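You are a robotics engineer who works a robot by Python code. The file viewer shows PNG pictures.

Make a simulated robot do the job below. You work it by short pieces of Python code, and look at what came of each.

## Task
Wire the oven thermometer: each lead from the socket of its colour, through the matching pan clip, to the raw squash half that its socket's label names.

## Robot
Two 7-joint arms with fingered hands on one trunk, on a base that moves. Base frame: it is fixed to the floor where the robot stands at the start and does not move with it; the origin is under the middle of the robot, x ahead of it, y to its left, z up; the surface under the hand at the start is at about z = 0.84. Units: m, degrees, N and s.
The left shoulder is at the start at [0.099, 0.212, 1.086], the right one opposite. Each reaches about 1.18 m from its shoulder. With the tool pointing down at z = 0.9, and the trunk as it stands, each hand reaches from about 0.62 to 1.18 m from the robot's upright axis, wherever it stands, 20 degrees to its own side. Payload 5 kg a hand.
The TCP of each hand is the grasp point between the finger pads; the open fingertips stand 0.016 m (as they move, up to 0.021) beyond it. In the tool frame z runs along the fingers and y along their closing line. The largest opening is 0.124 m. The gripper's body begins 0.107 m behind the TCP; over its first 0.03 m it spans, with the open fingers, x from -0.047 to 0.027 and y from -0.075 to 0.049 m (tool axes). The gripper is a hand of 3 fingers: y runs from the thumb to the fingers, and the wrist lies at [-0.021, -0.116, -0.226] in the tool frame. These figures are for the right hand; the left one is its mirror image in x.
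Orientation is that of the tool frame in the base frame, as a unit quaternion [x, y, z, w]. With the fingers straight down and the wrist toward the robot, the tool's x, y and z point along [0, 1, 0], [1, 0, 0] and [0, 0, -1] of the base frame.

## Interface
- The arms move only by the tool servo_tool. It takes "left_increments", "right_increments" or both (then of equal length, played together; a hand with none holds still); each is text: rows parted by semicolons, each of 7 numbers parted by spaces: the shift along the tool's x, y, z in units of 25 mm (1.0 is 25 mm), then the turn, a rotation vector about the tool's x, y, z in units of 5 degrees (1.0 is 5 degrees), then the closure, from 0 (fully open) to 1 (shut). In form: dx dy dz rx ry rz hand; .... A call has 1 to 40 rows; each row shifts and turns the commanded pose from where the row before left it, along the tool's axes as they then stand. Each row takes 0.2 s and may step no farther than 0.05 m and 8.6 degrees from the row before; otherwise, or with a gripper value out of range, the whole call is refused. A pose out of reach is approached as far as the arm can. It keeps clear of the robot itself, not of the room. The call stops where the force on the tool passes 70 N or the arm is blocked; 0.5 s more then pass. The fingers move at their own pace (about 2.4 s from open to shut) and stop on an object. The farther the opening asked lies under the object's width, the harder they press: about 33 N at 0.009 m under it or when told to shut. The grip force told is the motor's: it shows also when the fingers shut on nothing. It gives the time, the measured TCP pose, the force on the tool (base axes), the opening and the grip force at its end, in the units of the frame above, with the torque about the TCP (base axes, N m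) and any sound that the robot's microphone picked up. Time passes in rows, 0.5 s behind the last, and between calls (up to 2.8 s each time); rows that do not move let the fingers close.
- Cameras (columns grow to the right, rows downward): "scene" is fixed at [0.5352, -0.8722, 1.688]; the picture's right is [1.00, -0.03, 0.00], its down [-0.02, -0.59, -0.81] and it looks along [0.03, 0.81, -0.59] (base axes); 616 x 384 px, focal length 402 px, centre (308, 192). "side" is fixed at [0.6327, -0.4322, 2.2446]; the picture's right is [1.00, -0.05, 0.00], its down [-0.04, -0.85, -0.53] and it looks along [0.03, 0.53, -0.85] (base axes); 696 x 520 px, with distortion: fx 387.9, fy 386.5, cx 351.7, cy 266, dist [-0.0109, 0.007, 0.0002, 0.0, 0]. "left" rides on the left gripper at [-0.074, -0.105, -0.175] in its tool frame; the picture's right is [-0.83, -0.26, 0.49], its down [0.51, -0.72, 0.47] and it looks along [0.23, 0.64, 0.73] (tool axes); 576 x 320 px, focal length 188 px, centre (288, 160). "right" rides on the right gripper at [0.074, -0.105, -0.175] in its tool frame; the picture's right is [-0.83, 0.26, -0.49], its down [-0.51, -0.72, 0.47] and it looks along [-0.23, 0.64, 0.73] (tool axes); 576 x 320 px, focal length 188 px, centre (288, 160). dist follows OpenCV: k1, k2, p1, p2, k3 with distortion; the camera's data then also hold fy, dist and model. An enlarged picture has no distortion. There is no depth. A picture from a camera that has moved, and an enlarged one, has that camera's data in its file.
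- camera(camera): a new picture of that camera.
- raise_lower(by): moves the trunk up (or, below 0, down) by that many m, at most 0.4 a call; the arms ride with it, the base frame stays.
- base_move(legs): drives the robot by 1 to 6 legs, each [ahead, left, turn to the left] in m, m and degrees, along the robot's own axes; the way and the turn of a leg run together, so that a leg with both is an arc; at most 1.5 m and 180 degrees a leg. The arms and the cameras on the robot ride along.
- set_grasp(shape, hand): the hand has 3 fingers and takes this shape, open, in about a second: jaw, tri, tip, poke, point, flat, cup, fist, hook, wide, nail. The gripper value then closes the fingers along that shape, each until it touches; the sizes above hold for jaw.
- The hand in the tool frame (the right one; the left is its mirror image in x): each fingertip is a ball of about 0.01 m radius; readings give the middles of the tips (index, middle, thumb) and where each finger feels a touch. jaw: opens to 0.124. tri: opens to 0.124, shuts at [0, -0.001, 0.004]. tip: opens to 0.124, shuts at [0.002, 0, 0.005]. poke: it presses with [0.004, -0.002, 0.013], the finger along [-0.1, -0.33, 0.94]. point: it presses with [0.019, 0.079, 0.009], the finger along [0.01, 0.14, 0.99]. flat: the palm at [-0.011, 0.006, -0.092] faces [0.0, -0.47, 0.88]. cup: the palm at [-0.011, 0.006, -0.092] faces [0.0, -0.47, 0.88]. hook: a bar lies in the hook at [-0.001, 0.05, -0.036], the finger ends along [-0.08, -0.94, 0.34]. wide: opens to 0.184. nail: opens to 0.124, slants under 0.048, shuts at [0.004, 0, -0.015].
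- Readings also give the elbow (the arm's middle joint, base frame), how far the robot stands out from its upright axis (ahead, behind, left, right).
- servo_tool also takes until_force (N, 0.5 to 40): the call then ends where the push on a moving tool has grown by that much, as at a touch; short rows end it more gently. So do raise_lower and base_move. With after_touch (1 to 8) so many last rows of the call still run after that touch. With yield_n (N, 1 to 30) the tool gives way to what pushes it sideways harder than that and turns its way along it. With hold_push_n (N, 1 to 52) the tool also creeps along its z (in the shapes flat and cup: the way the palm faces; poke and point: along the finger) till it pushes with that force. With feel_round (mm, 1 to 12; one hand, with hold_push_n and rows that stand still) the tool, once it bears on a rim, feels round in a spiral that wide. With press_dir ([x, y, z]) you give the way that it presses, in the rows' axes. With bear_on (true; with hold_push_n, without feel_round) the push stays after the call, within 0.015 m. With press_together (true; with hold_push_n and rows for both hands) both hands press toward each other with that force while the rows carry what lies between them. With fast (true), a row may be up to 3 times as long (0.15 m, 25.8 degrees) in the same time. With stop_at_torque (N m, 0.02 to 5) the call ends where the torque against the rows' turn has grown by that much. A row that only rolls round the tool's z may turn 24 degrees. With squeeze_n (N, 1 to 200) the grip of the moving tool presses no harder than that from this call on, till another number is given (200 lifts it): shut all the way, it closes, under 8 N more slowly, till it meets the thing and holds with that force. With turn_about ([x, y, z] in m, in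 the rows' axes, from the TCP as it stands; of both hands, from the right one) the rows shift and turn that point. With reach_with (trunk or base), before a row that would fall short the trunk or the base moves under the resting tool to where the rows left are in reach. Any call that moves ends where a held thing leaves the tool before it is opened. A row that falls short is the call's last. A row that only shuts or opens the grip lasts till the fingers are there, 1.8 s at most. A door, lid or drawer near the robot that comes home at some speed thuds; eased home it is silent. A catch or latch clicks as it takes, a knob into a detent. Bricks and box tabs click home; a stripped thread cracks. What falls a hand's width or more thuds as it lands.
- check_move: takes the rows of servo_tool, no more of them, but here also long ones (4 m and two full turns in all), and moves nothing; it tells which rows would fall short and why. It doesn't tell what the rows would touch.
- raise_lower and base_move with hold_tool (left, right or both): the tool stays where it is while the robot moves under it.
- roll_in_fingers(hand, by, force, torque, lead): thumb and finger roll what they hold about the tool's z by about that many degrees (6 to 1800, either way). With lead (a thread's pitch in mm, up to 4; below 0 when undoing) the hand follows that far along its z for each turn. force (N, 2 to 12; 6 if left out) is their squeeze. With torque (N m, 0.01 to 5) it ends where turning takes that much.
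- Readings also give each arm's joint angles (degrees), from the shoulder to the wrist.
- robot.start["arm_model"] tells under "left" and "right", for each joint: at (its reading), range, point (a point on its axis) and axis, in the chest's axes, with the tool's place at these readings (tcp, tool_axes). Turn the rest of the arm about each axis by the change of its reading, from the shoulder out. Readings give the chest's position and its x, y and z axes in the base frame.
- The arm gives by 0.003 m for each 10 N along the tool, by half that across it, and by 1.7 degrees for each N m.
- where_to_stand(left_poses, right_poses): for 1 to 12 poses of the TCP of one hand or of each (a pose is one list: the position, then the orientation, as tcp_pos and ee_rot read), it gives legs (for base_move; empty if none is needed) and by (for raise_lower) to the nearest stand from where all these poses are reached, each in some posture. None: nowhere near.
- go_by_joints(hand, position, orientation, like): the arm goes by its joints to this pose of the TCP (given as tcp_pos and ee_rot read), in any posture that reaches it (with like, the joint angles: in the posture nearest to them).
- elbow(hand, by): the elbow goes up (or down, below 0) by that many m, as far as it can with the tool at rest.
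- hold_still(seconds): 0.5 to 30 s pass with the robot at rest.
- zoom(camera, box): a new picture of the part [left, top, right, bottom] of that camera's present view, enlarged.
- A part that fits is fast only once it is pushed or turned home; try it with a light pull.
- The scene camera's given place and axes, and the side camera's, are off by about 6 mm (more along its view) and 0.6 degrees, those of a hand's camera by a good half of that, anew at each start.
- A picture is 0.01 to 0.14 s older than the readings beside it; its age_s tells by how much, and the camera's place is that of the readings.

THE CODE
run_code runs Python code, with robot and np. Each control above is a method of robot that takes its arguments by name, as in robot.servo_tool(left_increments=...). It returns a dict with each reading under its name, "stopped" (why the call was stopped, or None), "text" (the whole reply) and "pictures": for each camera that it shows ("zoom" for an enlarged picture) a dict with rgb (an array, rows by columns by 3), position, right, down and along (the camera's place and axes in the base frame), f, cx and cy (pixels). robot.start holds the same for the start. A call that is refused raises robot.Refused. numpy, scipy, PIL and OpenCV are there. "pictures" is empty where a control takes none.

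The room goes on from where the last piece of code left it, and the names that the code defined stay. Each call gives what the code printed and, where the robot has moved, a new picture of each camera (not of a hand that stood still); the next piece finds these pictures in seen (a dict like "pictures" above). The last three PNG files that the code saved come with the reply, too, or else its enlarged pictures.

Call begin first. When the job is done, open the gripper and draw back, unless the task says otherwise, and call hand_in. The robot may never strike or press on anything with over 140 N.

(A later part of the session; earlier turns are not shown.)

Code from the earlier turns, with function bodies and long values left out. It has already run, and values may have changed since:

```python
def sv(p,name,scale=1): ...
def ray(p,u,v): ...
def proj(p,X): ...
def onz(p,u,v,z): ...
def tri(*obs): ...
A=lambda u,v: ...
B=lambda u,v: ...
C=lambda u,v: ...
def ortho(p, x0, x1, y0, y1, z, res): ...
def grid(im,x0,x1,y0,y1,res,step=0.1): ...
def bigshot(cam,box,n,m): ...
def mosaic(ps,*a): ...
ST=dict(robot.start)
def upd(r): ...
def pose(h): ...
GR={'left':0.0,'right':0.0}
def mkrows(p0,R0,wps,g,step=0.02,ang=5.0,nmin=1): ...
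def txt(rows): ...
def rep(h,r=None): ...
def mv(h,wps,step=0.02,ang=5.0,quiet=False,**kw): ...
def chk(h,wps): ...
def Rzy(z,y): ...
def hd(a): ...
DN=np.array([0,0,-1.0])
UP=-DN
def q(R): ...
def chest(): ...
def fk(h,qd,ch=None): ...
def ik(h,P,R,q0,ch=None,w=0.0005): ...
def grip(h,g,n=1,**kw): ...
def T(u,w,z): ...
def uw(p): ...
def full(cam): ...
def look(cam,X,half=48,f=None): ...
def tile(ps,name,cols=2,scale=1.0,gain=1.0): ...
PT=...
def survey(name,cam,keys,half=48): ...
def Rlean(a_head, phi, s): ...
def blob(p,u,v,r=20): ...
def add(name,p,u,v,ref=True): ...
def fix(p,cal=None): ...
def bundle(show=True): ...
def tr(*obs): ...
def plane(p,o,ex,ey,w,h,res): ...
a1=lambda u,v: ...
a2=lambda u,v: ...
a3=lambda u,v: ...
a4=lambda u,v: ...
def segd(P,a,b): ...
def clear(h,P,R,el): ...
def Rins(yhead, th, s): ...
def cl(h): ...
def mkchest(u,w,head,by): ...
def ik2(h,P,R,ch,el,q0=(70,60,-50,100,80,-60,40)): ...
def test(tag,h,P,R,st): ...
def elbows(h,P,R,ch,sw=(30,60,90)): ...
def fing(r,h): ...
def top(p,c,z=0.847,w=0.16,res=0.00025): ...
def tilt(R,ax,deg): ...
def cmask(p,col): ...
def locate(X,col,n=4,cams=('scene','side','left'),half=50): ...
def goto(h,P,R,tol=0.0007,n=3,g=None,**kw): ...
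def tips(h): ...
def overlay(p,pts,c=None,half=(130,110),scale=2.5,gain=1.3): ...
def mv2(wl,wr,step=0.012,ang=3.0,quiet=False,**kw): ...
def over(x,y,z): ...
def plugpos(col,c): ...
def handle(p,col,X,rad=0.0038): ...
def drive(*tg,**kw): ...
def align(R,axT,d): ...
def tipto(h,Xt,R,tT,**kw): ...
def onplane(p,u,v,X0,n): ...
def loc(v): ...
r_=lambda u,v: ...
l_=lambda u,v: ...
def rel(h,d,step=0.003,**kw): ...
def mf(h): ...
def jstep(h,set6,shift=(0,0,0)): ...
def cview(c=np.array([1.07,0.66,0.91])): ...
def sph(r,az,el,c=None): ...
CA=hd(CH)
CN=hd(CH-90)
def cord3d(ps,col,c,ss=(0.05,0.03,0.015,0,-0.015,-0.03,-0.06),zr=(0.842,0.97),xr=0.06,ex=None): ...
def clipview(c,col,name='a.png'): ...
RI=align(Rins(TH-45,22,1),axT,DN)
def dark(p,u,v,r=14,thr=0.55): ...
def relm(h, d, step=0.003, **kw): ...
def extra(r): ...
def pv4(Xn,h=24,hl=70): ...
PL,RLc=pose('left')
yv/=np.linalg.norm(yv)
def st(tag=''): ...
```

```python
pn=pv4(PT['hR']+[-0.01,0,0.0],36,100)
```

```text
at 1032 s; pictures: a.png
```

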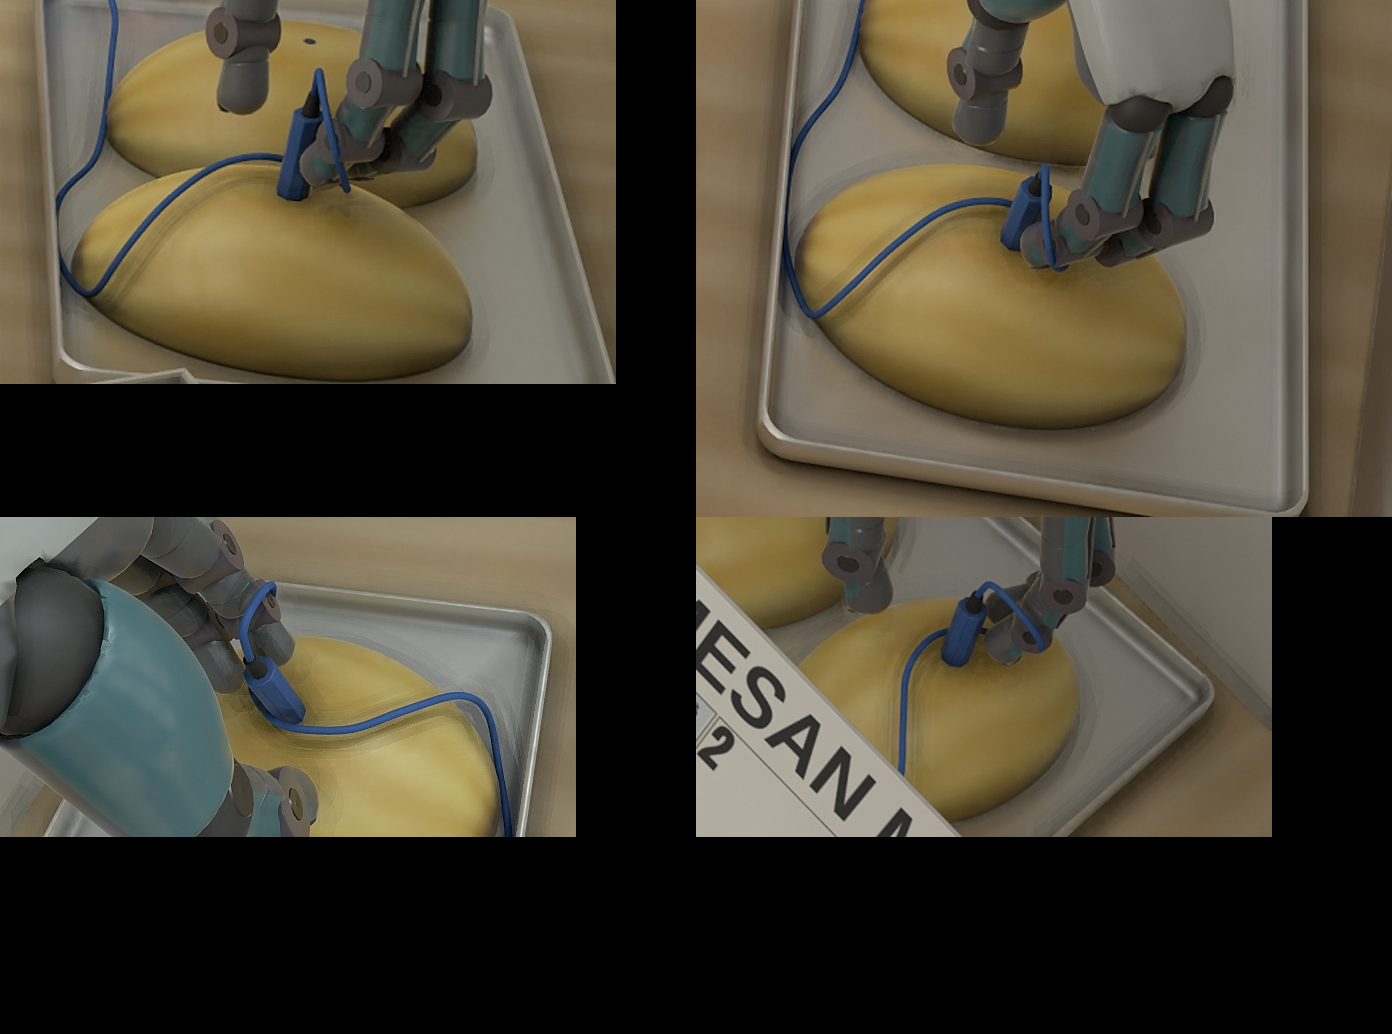

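```python
for g in (0.58,0.5,0.42,0.34):
    r=grip('left',g);extra(r);print(g,ST['left_finger_gap'],ST['left_force'],ST.get('left_touch'))
pn=pv4(PT['hR']+[0,0,0.02],36,100)
```

```text
0.58 0.0511 [0.2, 0.7, 0.5] [[-0.0089, 0.0314, 0.0043], [0.006, 0.0299, 0.0111], None]
0.5 0.0634 [-0.1, 1.0, -0.4] [[-0.0089, 0.0314, 0.0043], [0.006, 0.0299, 0.0111], None]
0.42 0.0721 [0.1, 0.6, -0.3] [[-0.0089, 0.0314, 0.0043], [0.006, 0.0299, 0.0111], None]
0.34 0.082 [-0.3, 1.1, 0.1] [[-0.0089, 0.0314, 0.0043], [0.006, 0.0299, 0.0111], None]
at 1037 s; pictures: scene, left, side, a.png
```

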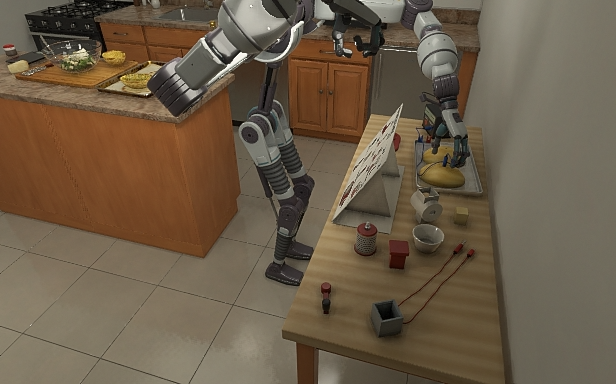

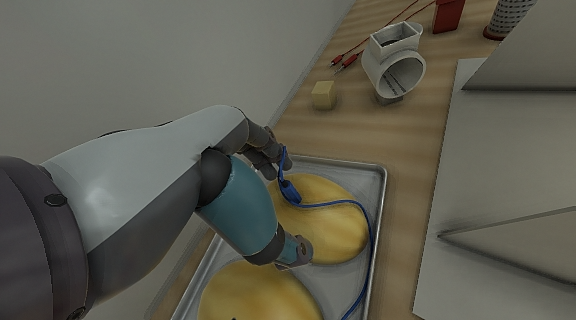

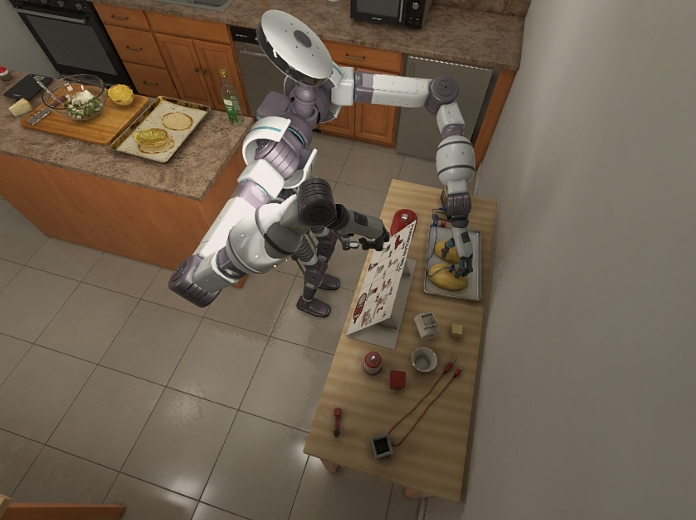

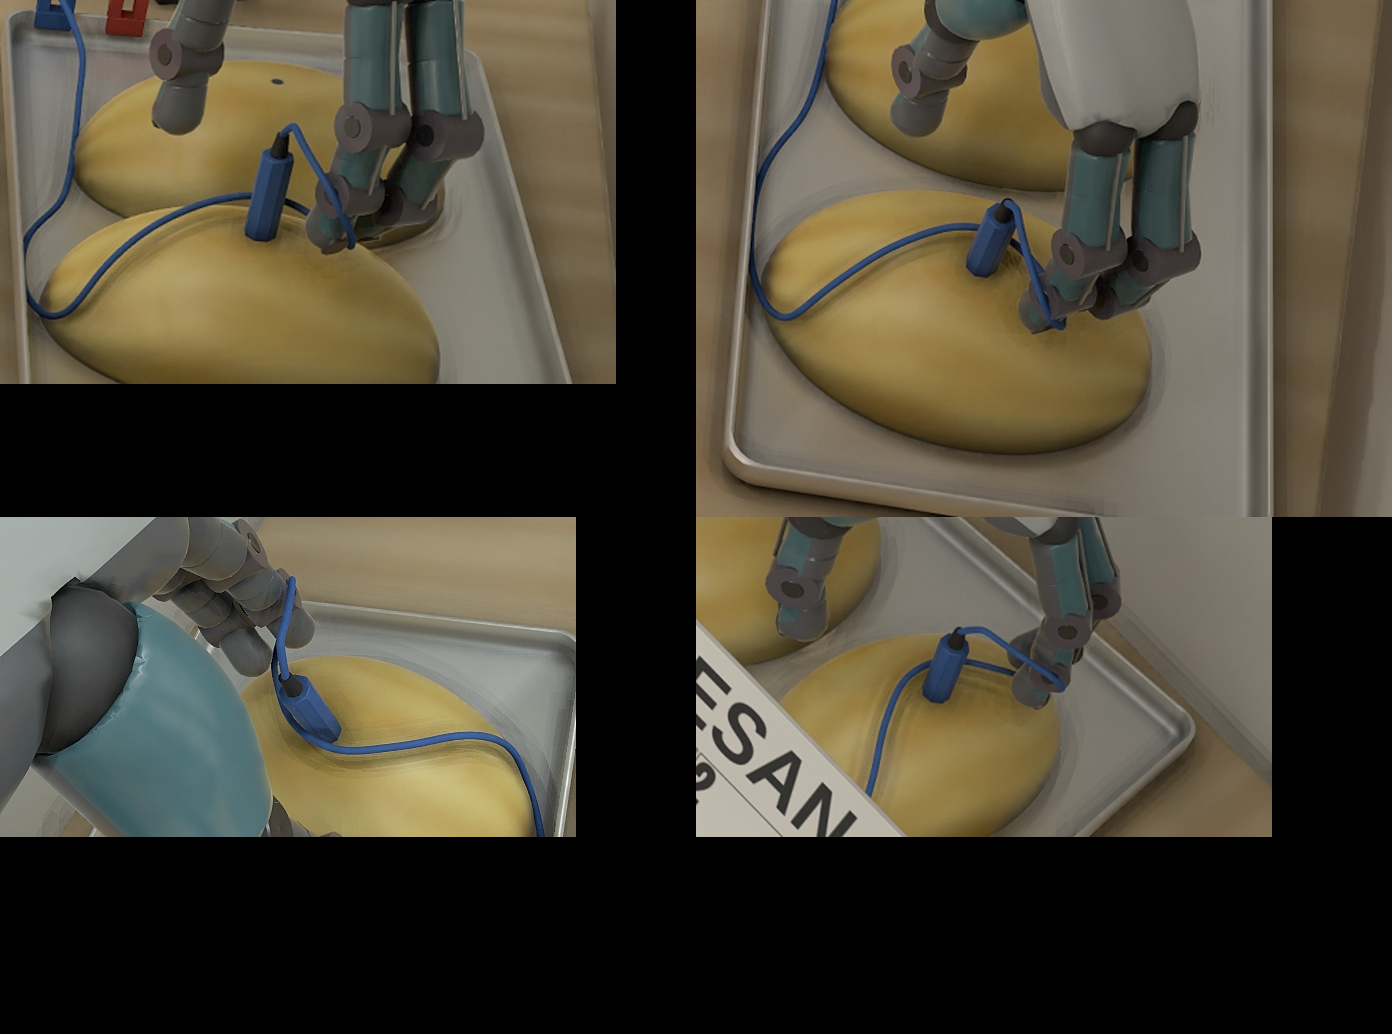

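```python
PL,RLc=pose('left')
d=UP*0.92+yv*0.25+RLc[:,0]*0.3;d/=np.linalg.norm(d)
r=relm('left',d*0.018,step=0.002,until_force=2.0);print(r['stopped'],mf('left'))
pn=pv4(PT['hR']+[0,0,0.03],30,100)
```

```text
None [-0.22  0.48 -0.47]
at 1040 s; pictures: scene, left, side, a.png
```

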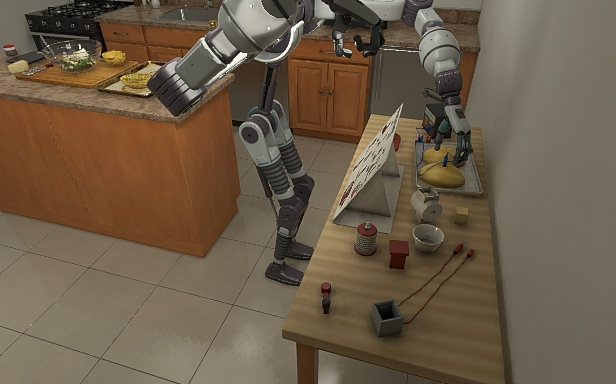

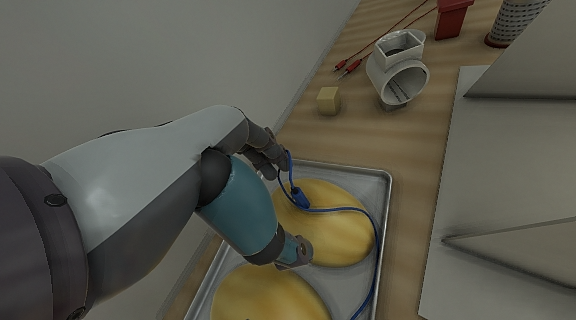

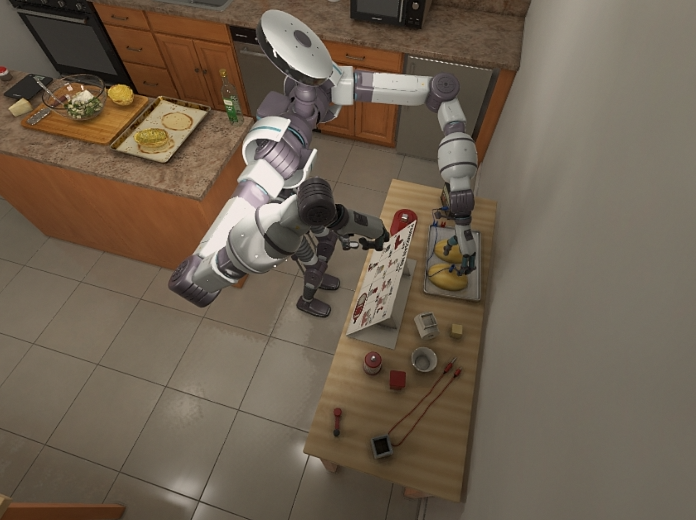

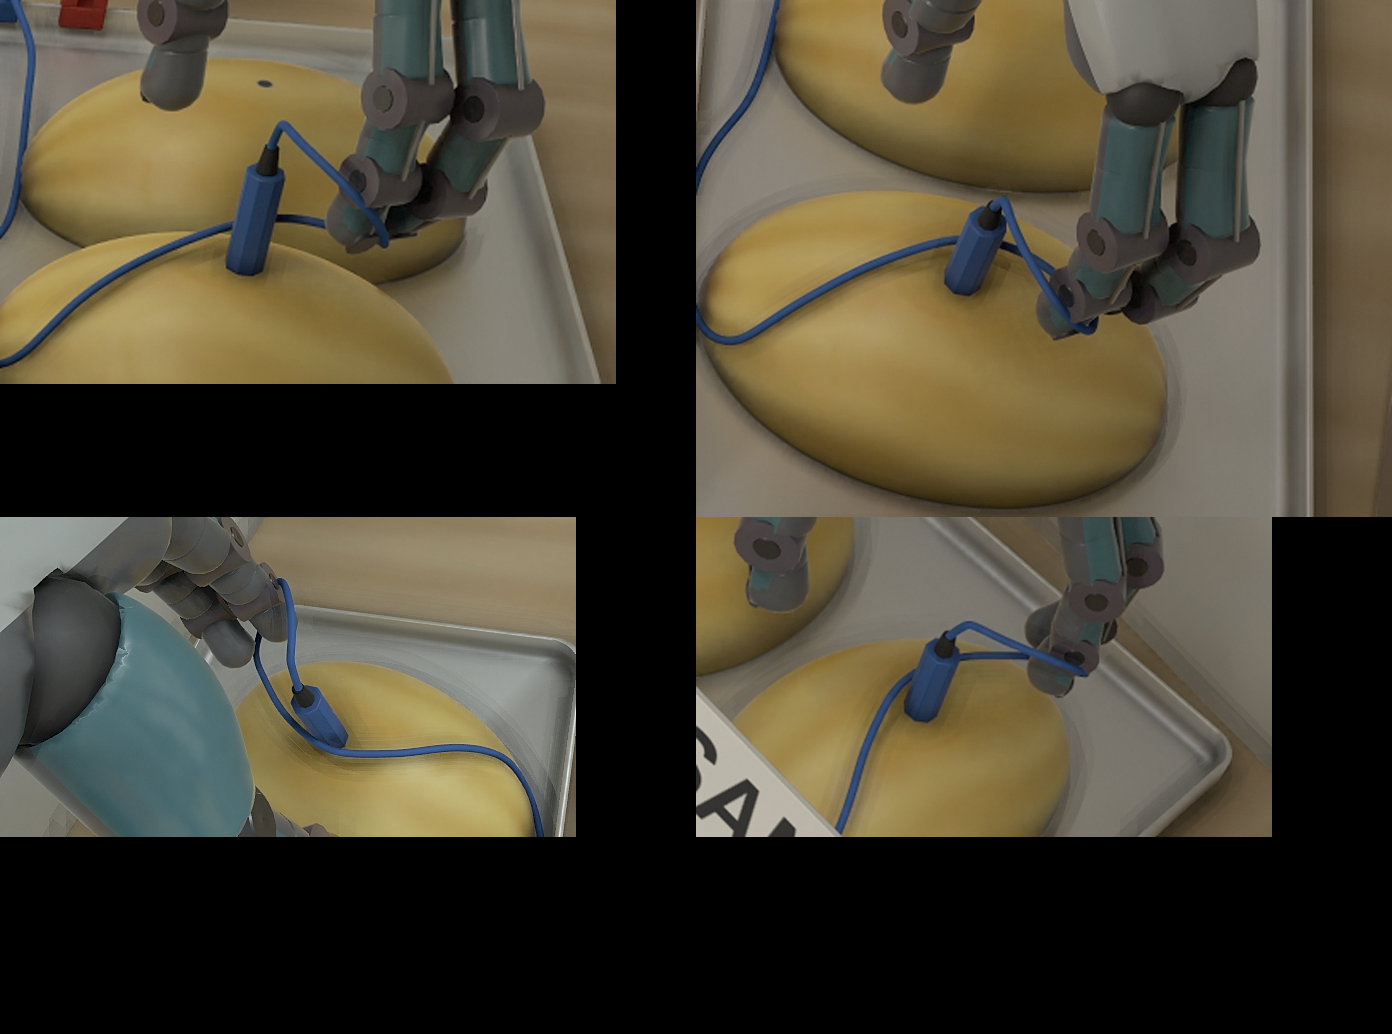

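```python
r=relm('left',UP*0.03-yv*0.008,step=0.002,until_force=2.0);print(r['stopped'],mf('left'))
r=relm('left',UP*0.02-yv*0.008,step=0.002,until_force=2.0);print(r['stopped'],mf('left'))
pn=pv4(PT['hR']+[0,0,0.05],30,100)
```

```text
None [-0.07  0.   -0.05]
None [ 0.11  0.07 -0.07]
at 1048 s; pictures: scene, left, side, a.png
```

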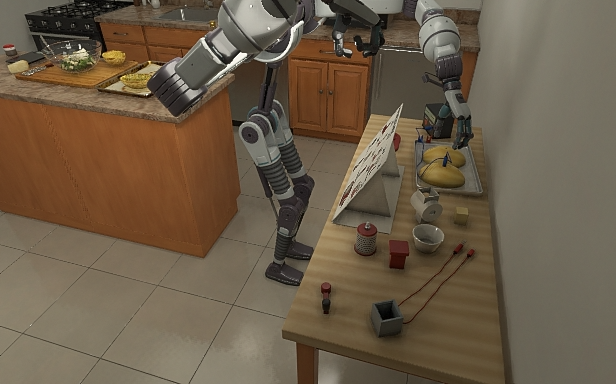

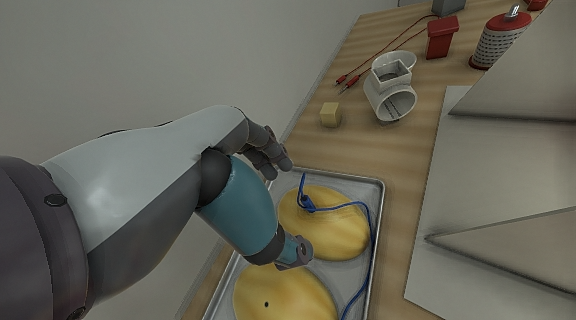

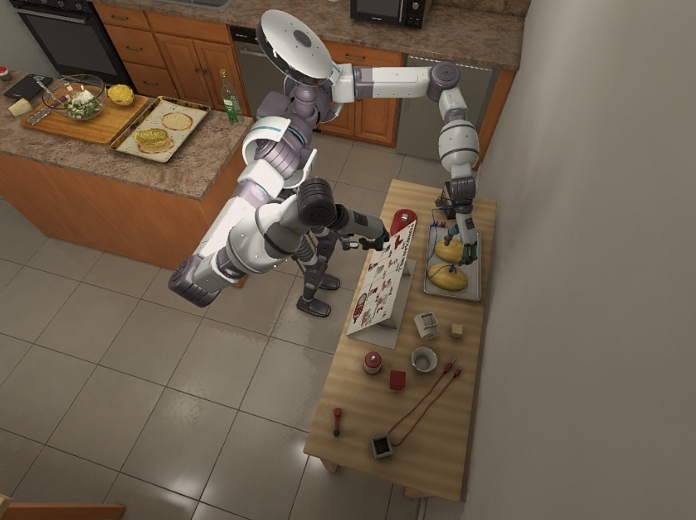

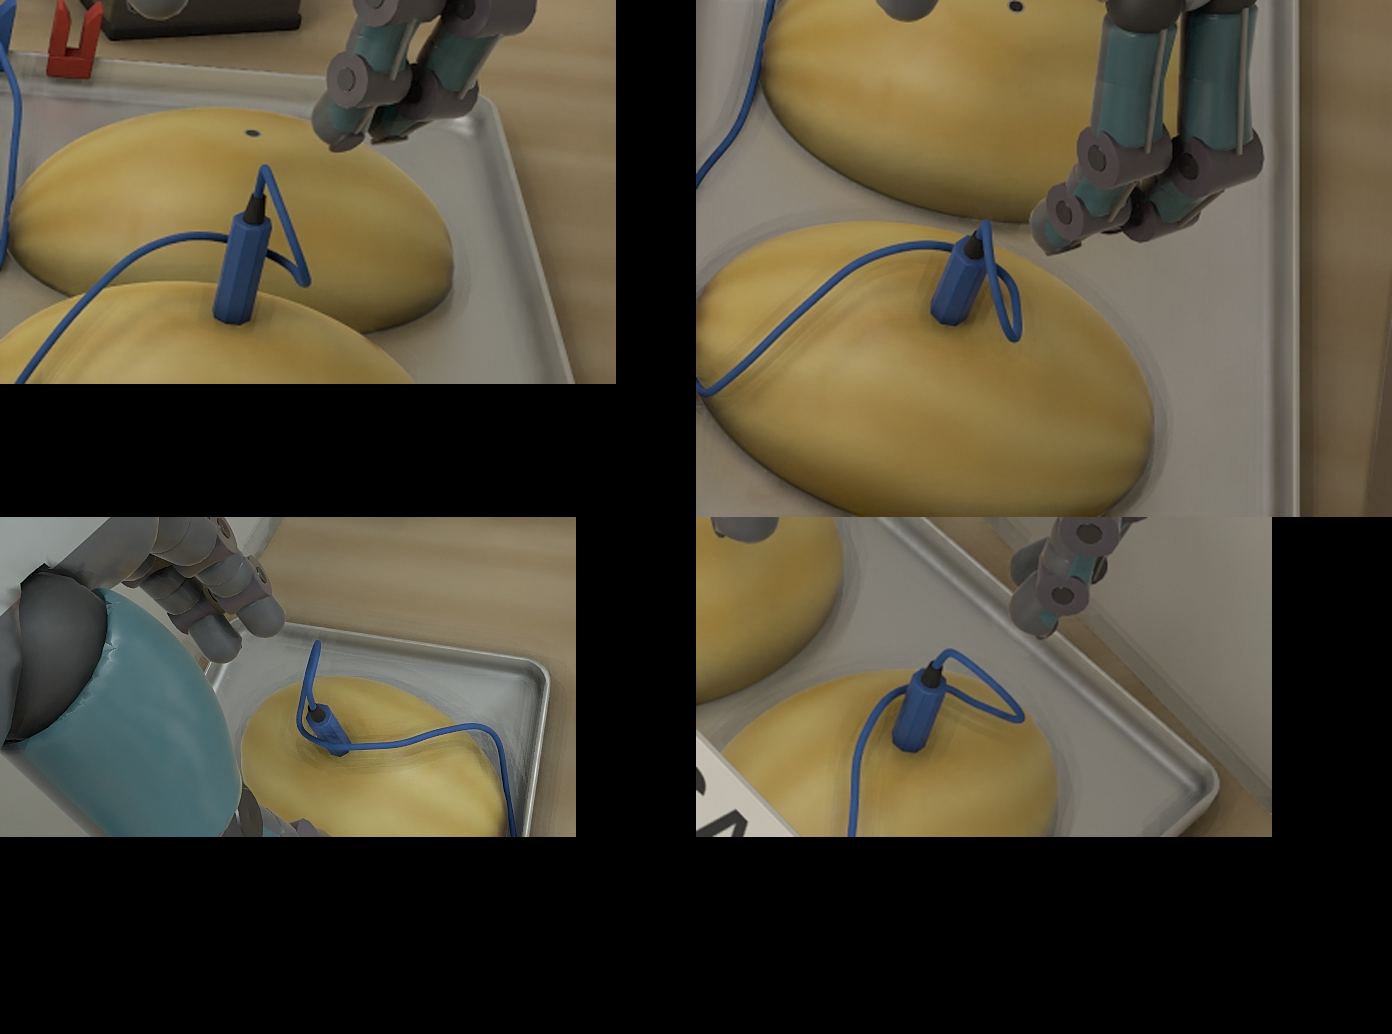

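```python
mv('left',[(np.array([1.08,0.42,1.08]),RI),(np.array([1.08,0.70,1.12]),RI)],step=0.012);cl('left')
c0=PT['cB']
p3=[look('scene',c0,40),look('side',c0,40),look('right',c0,40),look('left',c0,70)]
o=cord3d(p3,'b',c0,ss=(0.07,0.06,0.05,0.04,0.03,0.02,-0.015,-0.02,-0.03,-0.04,-0.05,-0.06,-0.08),xr=0.05)
tile(p3,'a.png',2,1.0,1.3)
Fb,e=tr((pn[0],234,316),(pn[1],948-696,313),(pn[3],907-696,741-517));print(Fb,e,Fb-PT['hR'])
```

```text
left p [1.078  0.7005 1.1225] z [-0.143 -0.082 -0.986] y [ 0.439 -0.898  0.011] F [0.1, 0.0, 0.4] gap 0.0799 gf 0.1 elbow [0.9486, 1.2493, 1.4122] q [118.1, 60.3, -110.1, 120.3, 91.8, -41.8, 17.4]
left card/wall clearance [0.246 0.23 ]
s +0.070 across -6.5 mm z 0.8790 cost 0.9
s +0.060 across -17.0 mm z 0.8850 cost 1.0
s +0.050 across -19.5 mm z 0.8885 cost 0.8
s +0.040 across -19.5 mm z 0.8920 cost 0.8
s +0.030 across -17.5 mm z 0.8925 cost 0.8
s +0.020 across -15.5 mm z 0.8930 cost 0.8
s -0.015 across -14.0 mm z 0.9060 cost 4.6
s -0.020 across +6.5 mm z 0.8585 cost 5.4
s -0.030 across -1.5 mm z 0.8800 cost 3.2
s -0.040 across +8.0 mm z 0.8675 cost 2.6
s -0.050 across +8.0 mm z 0.8720 cost 0.9
s -0.060 across +7.5 mm z 0.8795 cost 3.0
s -0.080 across -6.0 mm z 0.9105 cost 7.0
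[1.0781 0.3696 0.8984] [0.9 0.3 0.7] [-0.0147  0.0123 -0.0014]
at 1055 s; pictures: scene, left, side, a.png
```

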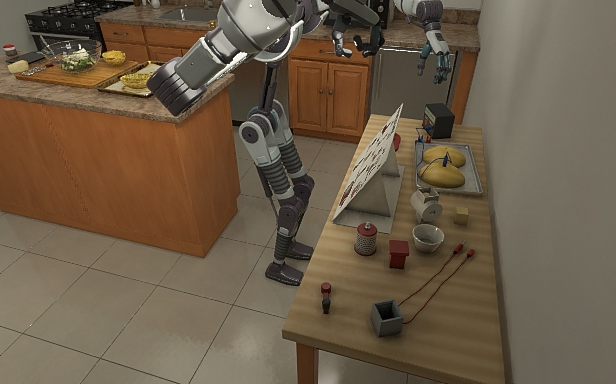

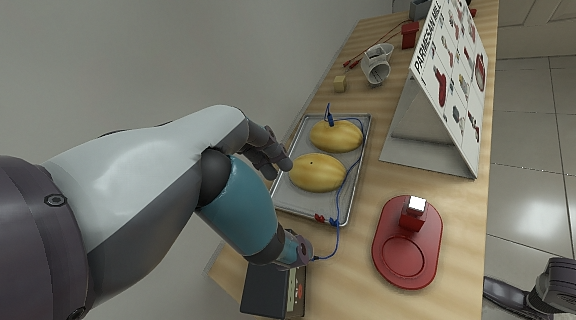

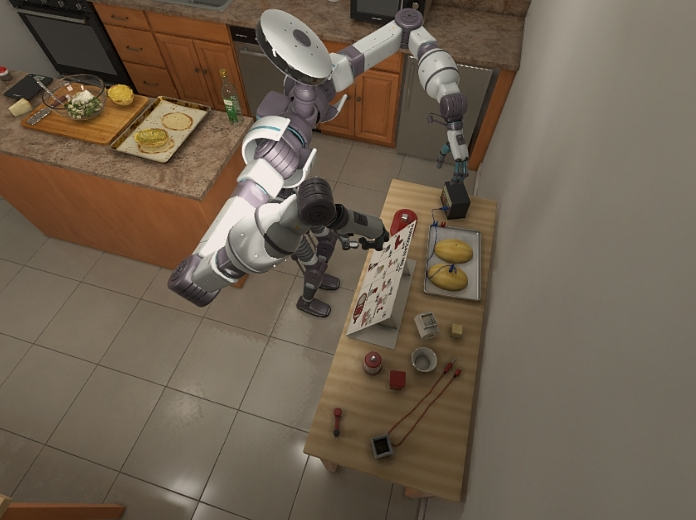

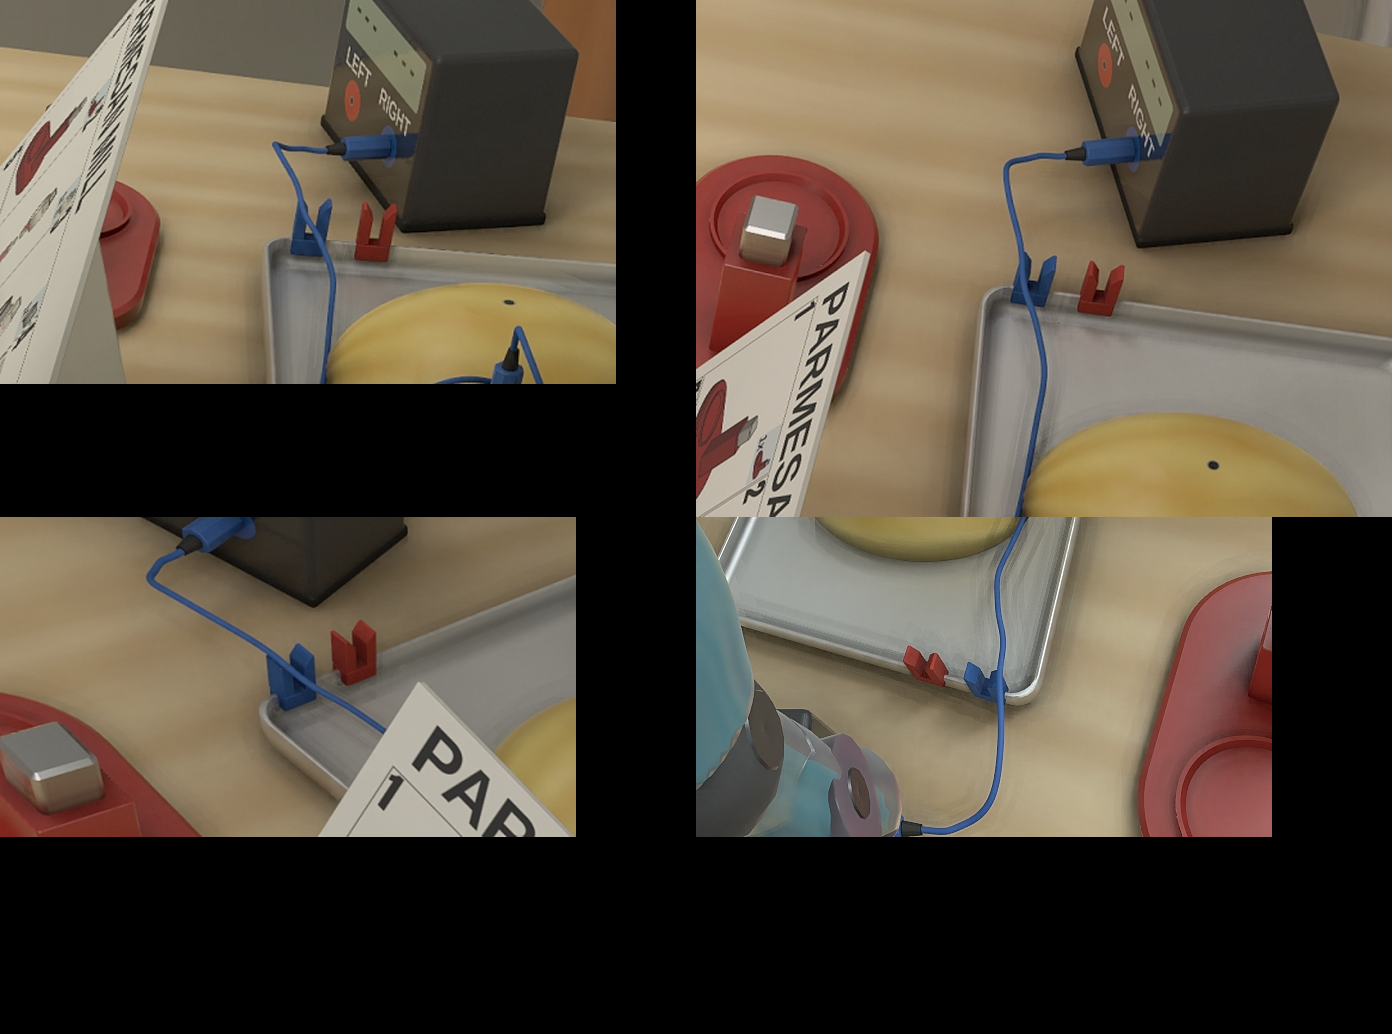

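```python
PT['hR_now']=Fb
# clip tips from the four views
tA,e1=tr((p3[0],303,197),(p3[1],1024-696,253),(p3[2],273,648-517));tB,e2=tr((p3[0],329,199),(p3[1],1052-696,257),(p3[2],299,645-517),(p3[3],969-696,664-517))
print(tA,e1,tB,e2)
rA,e1=tr((p3[0],366,203),(p3[1],1091-696,262),(p3[2],337,631-517));rB,e2=tr((p3[0],392,205),(p3[1],1120-696,266),(p3[2],360,621-517),(p3[3],909-696,649-517))
print(rA,e1,rB,e2)
RC=Rzy(DN*np.cos(np.radians(15))+CN*np.sin(np.radians(15)),CN)
G=np.array([c0[0],c0[1],0.892])+0.03*CA-0.0175*CN
for st_ in [(0.88,0.2,-19,0.26),(0.88,0.1,-19,0.26),(0.8,0.1,-19,0.26)]:
    test('pinch','left',G,RC,st_)
print(chk('left',[(G+[0,0,0.1],RC),(G-[0,0,0.04],RC)])['text'])
```

```text
[1.0623 0.6493 0.8843] [1.  1.5 1.8] [1.0734 0.6413 0.8877] [1.8 1.5 2.  1.8]
[1.0951 0.6409 0.8836] [0.6 1.1 0.6] [1.1073 0.6343 0.8871] [1.8 1.4 1.9 1.8]
pinch (0.88, 0.2, -19, 0.26) D 0.48 [ 108.   33. -137.  127.   13.  -79.  129.] err 0.000 margin 10 el [1.34 0.64 1.36] clear [0.115 0.25 ]
pinch (0.88, 0.2, -19, 0.26) D 0.48 [  78.   46. -102.  127.    6.  -84.  101.] err 0.000 margin 17 el [1.41 0.54 1.19] clear [0.115 0.25 ]
pinch (0.88, 0.1, -19, 0.26) D 0.56 [ 108.   33. -133.  114.   18.  -68.  122.] err 0.000 margin 14 el [1.33 0.54 1.36] clear [0.115 0.25 ]
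pinch (0.88, 0.1, -19, 0.26) D 0.56 [ 80.  43. -98. 114.  11. -75.  96.] err 0.000 margin 30 el [1.39 0.47 1.2 ] clear [0.115 0.25 ]
pinch (0.8, 0.1, -19, 0.26) D 0.55 [ 109.   42. -135.  116.   13.  -63.  119.] err 0.000 margin 12 el [1.32 0.49 1.36] clear [0.115 0.25 ]
pinch (0.8, 0.1, -19, 0.26) D 0.55 [ 75.  52. -92. 116.  10. -68.  90.] err 0.000 margin 28 el [1.37 0.41 1.2 ] clear [0.115 0.25 ]
every row is in reach
left fingertips at the last pose, as now bent (base frame): [[1.101, 0.658, 0.86], [1.108, 0.682, 0.86], [1.008, 0.693, 0.835]]
at 1055 s; pictures: scene, side
```

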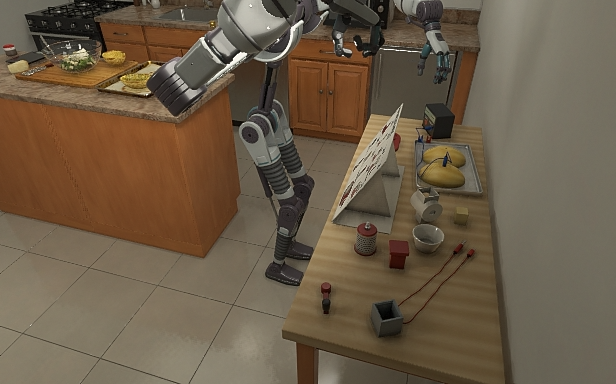

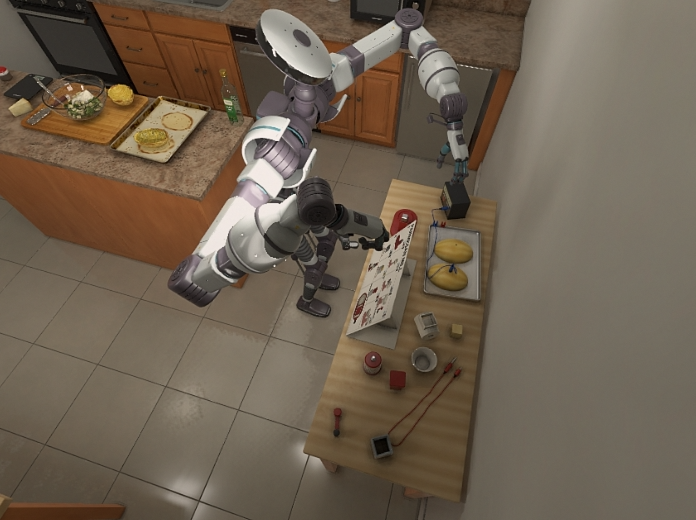

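```python
b_=T(0.88,0.11,0);drive((b_[0],b_[1],-19),hold_tool='left')
upd(robot.set_grasp(shape='tip',hand='left'));GR['left']=0
RC=Rzy(DN*np.cos(np.radians(8))+CN*np.sin(np.radians(8)),CN)
mv('left',[(G+[0,0,0.18],RC,0.78)],step=0.015,ang=3,squeeze_n=5);grip('left',0.78)
goto('left',G+[0,0,0.035],RC,step=0.01);cl('left');print(ST['left_fingertips'])
p3=[look('scene',c0+[0,0,0.02],40),look('side',c0,40),look('right',c0,40),look('left',G,70)]
tile(p3,'a.png',2,1.0,1.3)
```

```text
[0.3853, 0.7928, -18.7] None [0.77, 0.26, 0.661, 0.764]
left p [1.0563 0.6806 1.0719] z [ 0.138 -0.033 -0.99 ] y [ 0.965 -0.22   0.142] F [0.4, 1.1, -0.7] gap 0.0244 gf 0.1 elbow [0.9245, 1.1584, 1.4002] q [113.1, 43.6, -111.5, 121.6, 41.4, -73.5, 96.9]
left p [1.0567 0.6791 0.927 ] z [ 0.138 -0.023 -0.99 ] y [ 0.965 -0.221  0.14 ] F [0.4, 0.8, -0.4] gap 0.0244 gf 0.1 elbow [0.9384, 1.1319, 1.3261] q [101.5, 40.0, -116.7, 115.5, 27.3, -69.9, 104.1]
left card/wall clearance [0.117 0.241]
[[-0.0022, 0.0228, 0.0058], [0.013, -0.0043, -0.0575], [-0.0004, -0.0249, 0.0039]]
at 1068 s; pictures: scene, right, left, side, a.png
```

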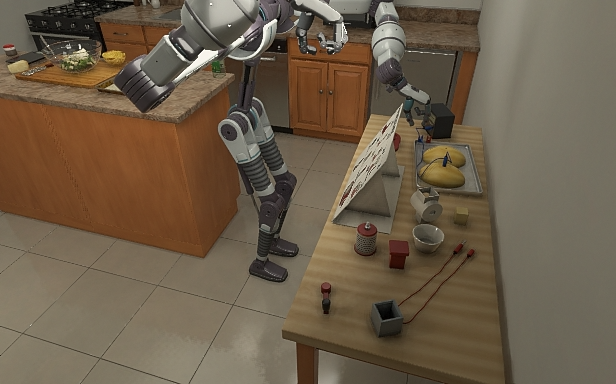

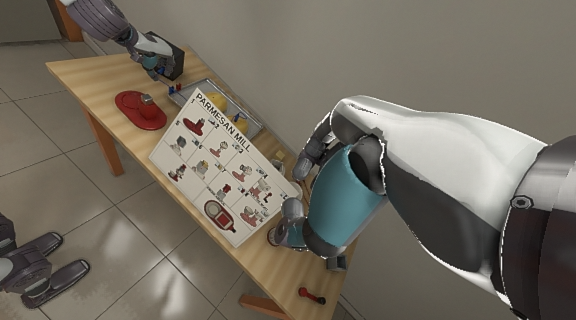

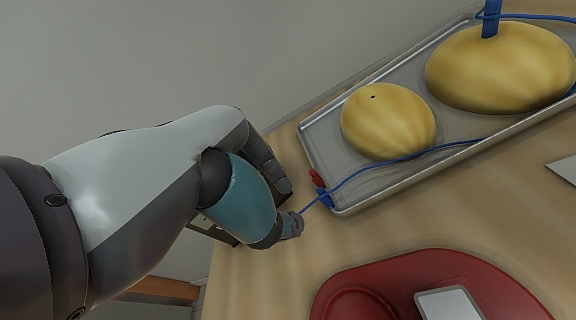

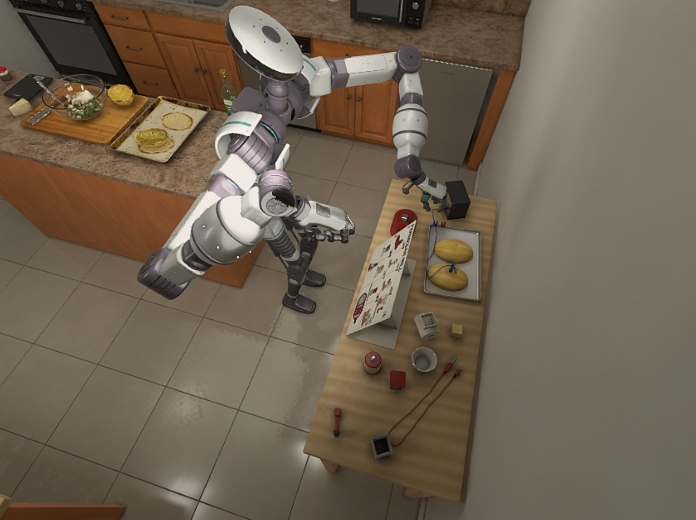

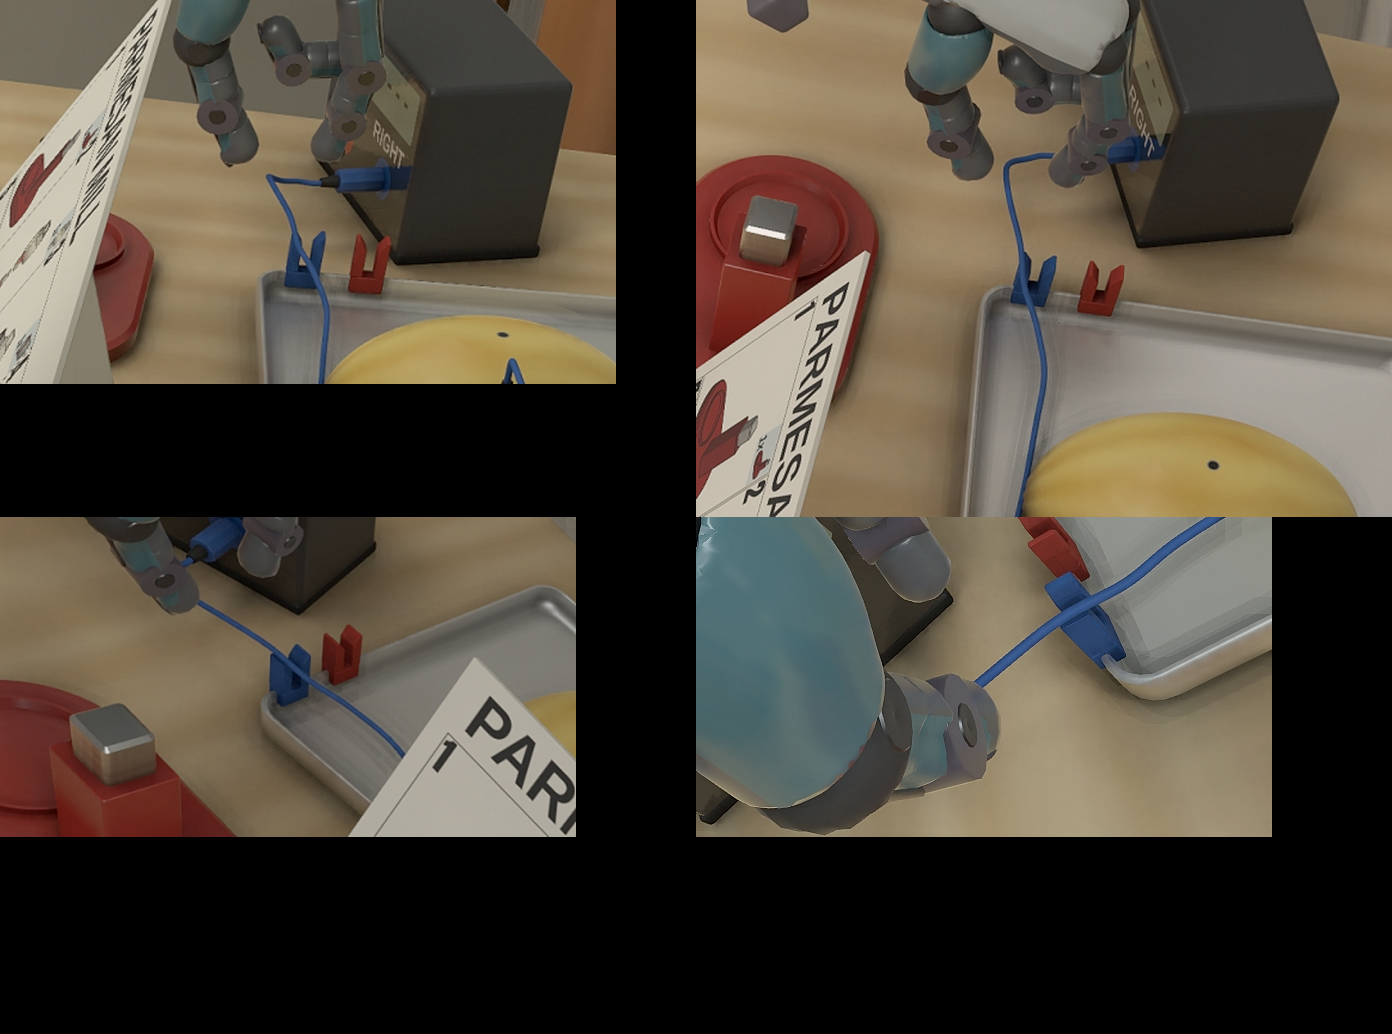

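```python
o=cord3d(p3,'b',c0,ss=(0.03,0.025,0.02,-0.03,-0.05),xr=0.04)
Gc=o[0];Pg=Gc-RC@np.array([-0.001,0,0.003])
goto('left',Pg,RC,step=0.006,until_force=3,n=2)
for g in (0.88,0.94,1.0): r=grip('left',g,squeeze_n=5)
rep('left');print(r.get('left_touch'))
def cv4(h=30,hl=60,c=None):
    c=c0 if c is None else c
    p3=[look('scene',c+[0,0,0.01],h),look('side',c+0.01*CA,h),look('right',c+0.01*CA,h*0.8),look('left',c+0.01*CA,hl)]
    tile(p3,'a.png',2,1.0,1.3);return p3
p3=cv4()
```

```text
s +0.030 across -17.5 mm z 0.8940 cost 1.4
s +0.025 across -18.0 mm z 0.8965 cost 1.2
s +0.020 across -16.5 mm z 0.8960 cost 1.3
s -0.030 across +0.5 mm z 0.8805 cost 3.5
s -0.050 across +8.5 mm z 0.8740 cost 1.4
left p [1.0562 0.6808 0.8963] z [ 0.135 -0.033 -0.99 ] y [ 0.964 -0.226  0.139] F [0.0, -0.9, 0.1] gap 0.0244 gf 0.1 elbow [0.9354, 1.1269, 1.3079] q [99.2, 39.7, -117.7, 113.9, 24.2, -68.1, 105.5]
left p [1.0562 0.6807 0.8966] z [ 0.135 -0.033 -0.99 ] y [ 0.964 -0.226  0.139] F [0.2, -0.3, 0.2] gap 0.0 gf 0.0 elbow [0.9354, 1.1269, 1.3079] q [99.2, 39.7, -117.7, 113.9, 24.2, -68.1, 105.6]
None
at 1073 s; pictures: scene, left, side, a.png
```

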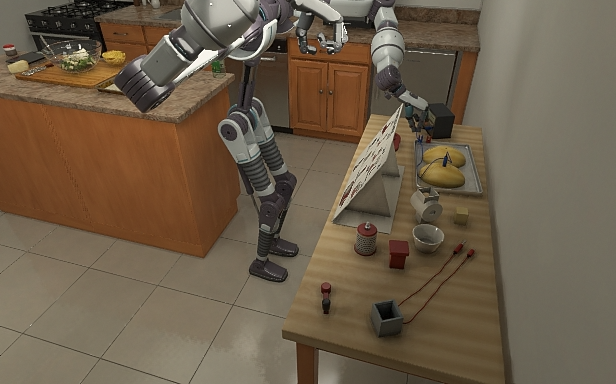

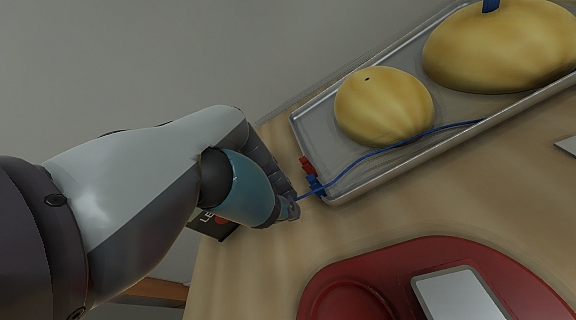

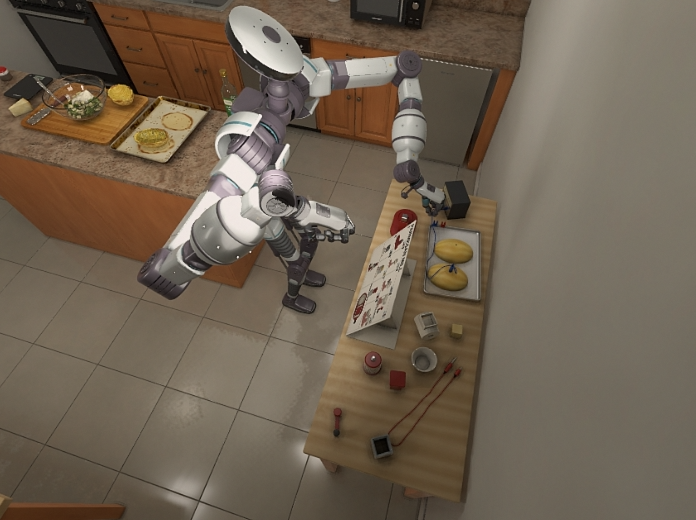

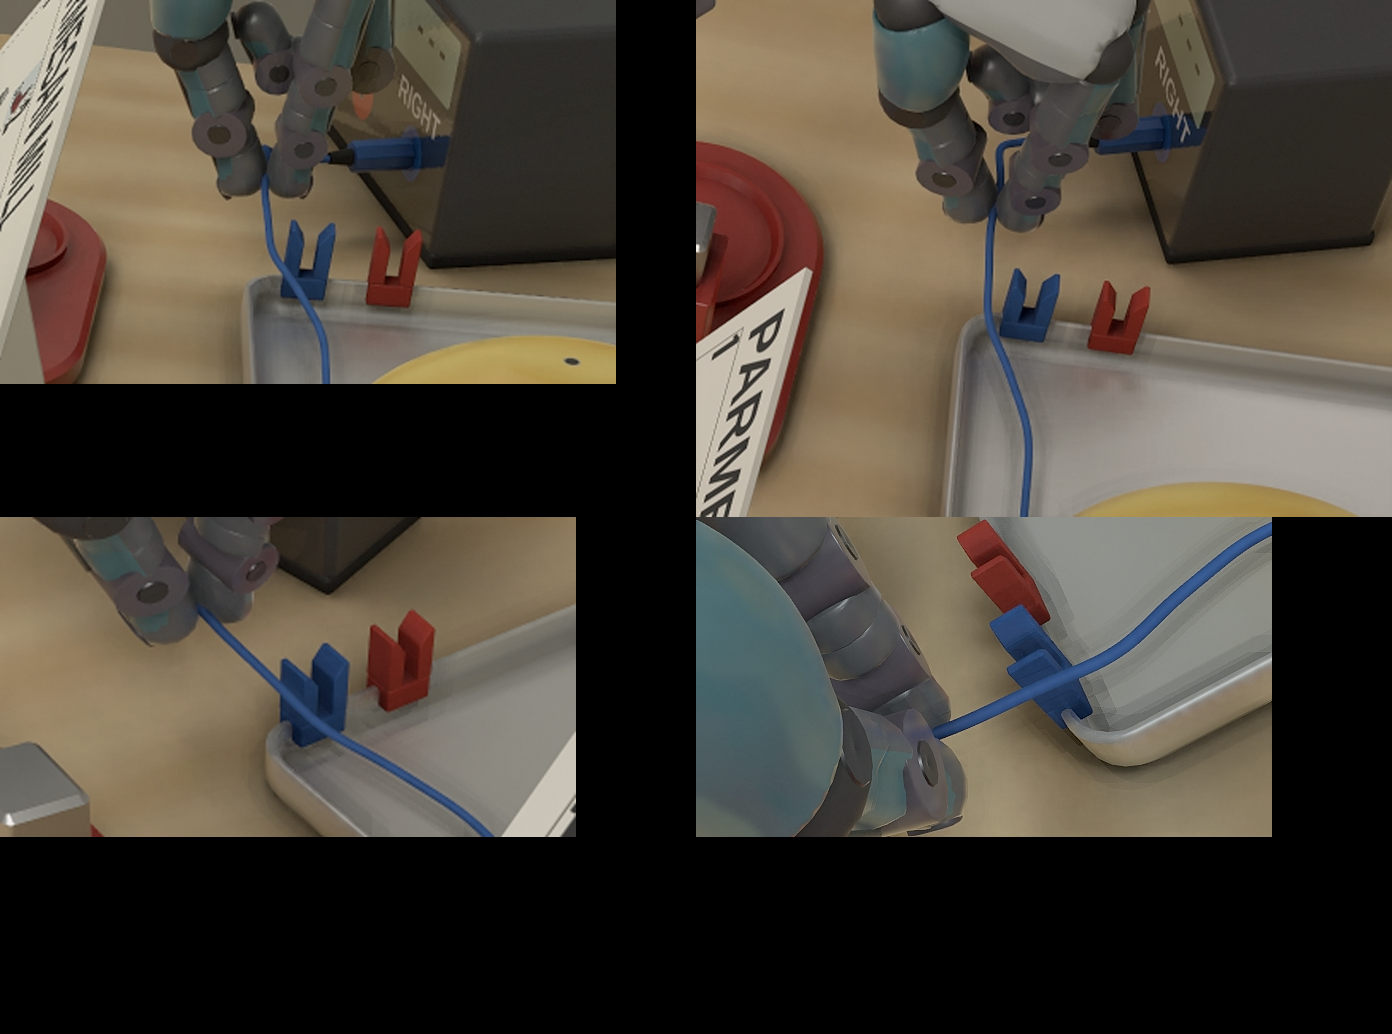

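```python
r=grip('left',1.0,n=6);rep('left');print(r.get('left_touch'),ST['left_fingertips'])
p3=cv4()
o=cord3d(p3,'b',c0,ss=(0.02,0.015,0.01,0,-0.01,-0.02,-0.03,-0.05),xr=0.04)
PL,RLc=pose('left');print((PL-c0)@CN,(PL-c0)@CA)
```

```text
left p [1.0562 0.6807 0.8966] z [ 0.135 -0.033 -0.99 ] y [ 0.964 -0.226  0.139] F [-1.0, 0.1, -0.5] gap 0.0 gf 4.8 elbow [0.9354, 1.1269, 1.3079] q [99.2, 39.7, -117.7, 113.9, 24.2, -68.1, 105.6]
None [[-0.0037, 0.0065, 0.0051], [0.0128, -0.0037, -0.0687], [-0.0002, -0.0089, 0.004]]
s +0.020 across -19.0 mm z 0.8915 cost 1.9
s +0.015 across -20.0 mm z 0.8925 cost 1.7
s +0.010 across -20.5 mm z 0.8935 cost 1.8
s +0.000 across -20.5 mm z 0.8920 cost 1.7
s -0.010 across -21.5 mm z 0.8865 cost 4.5
s -0.020 across -10.5 mm z 0.8715 cost 4.5
s -0.030 across -14.5 mm z 0.8805 cost 1.7
s -0.050 across -2.0 mm z 0.8710 cost 1.8
-0.017841687901808526 0.030159478987781888
at 1075 s; pictures: scene, side, a.png
```

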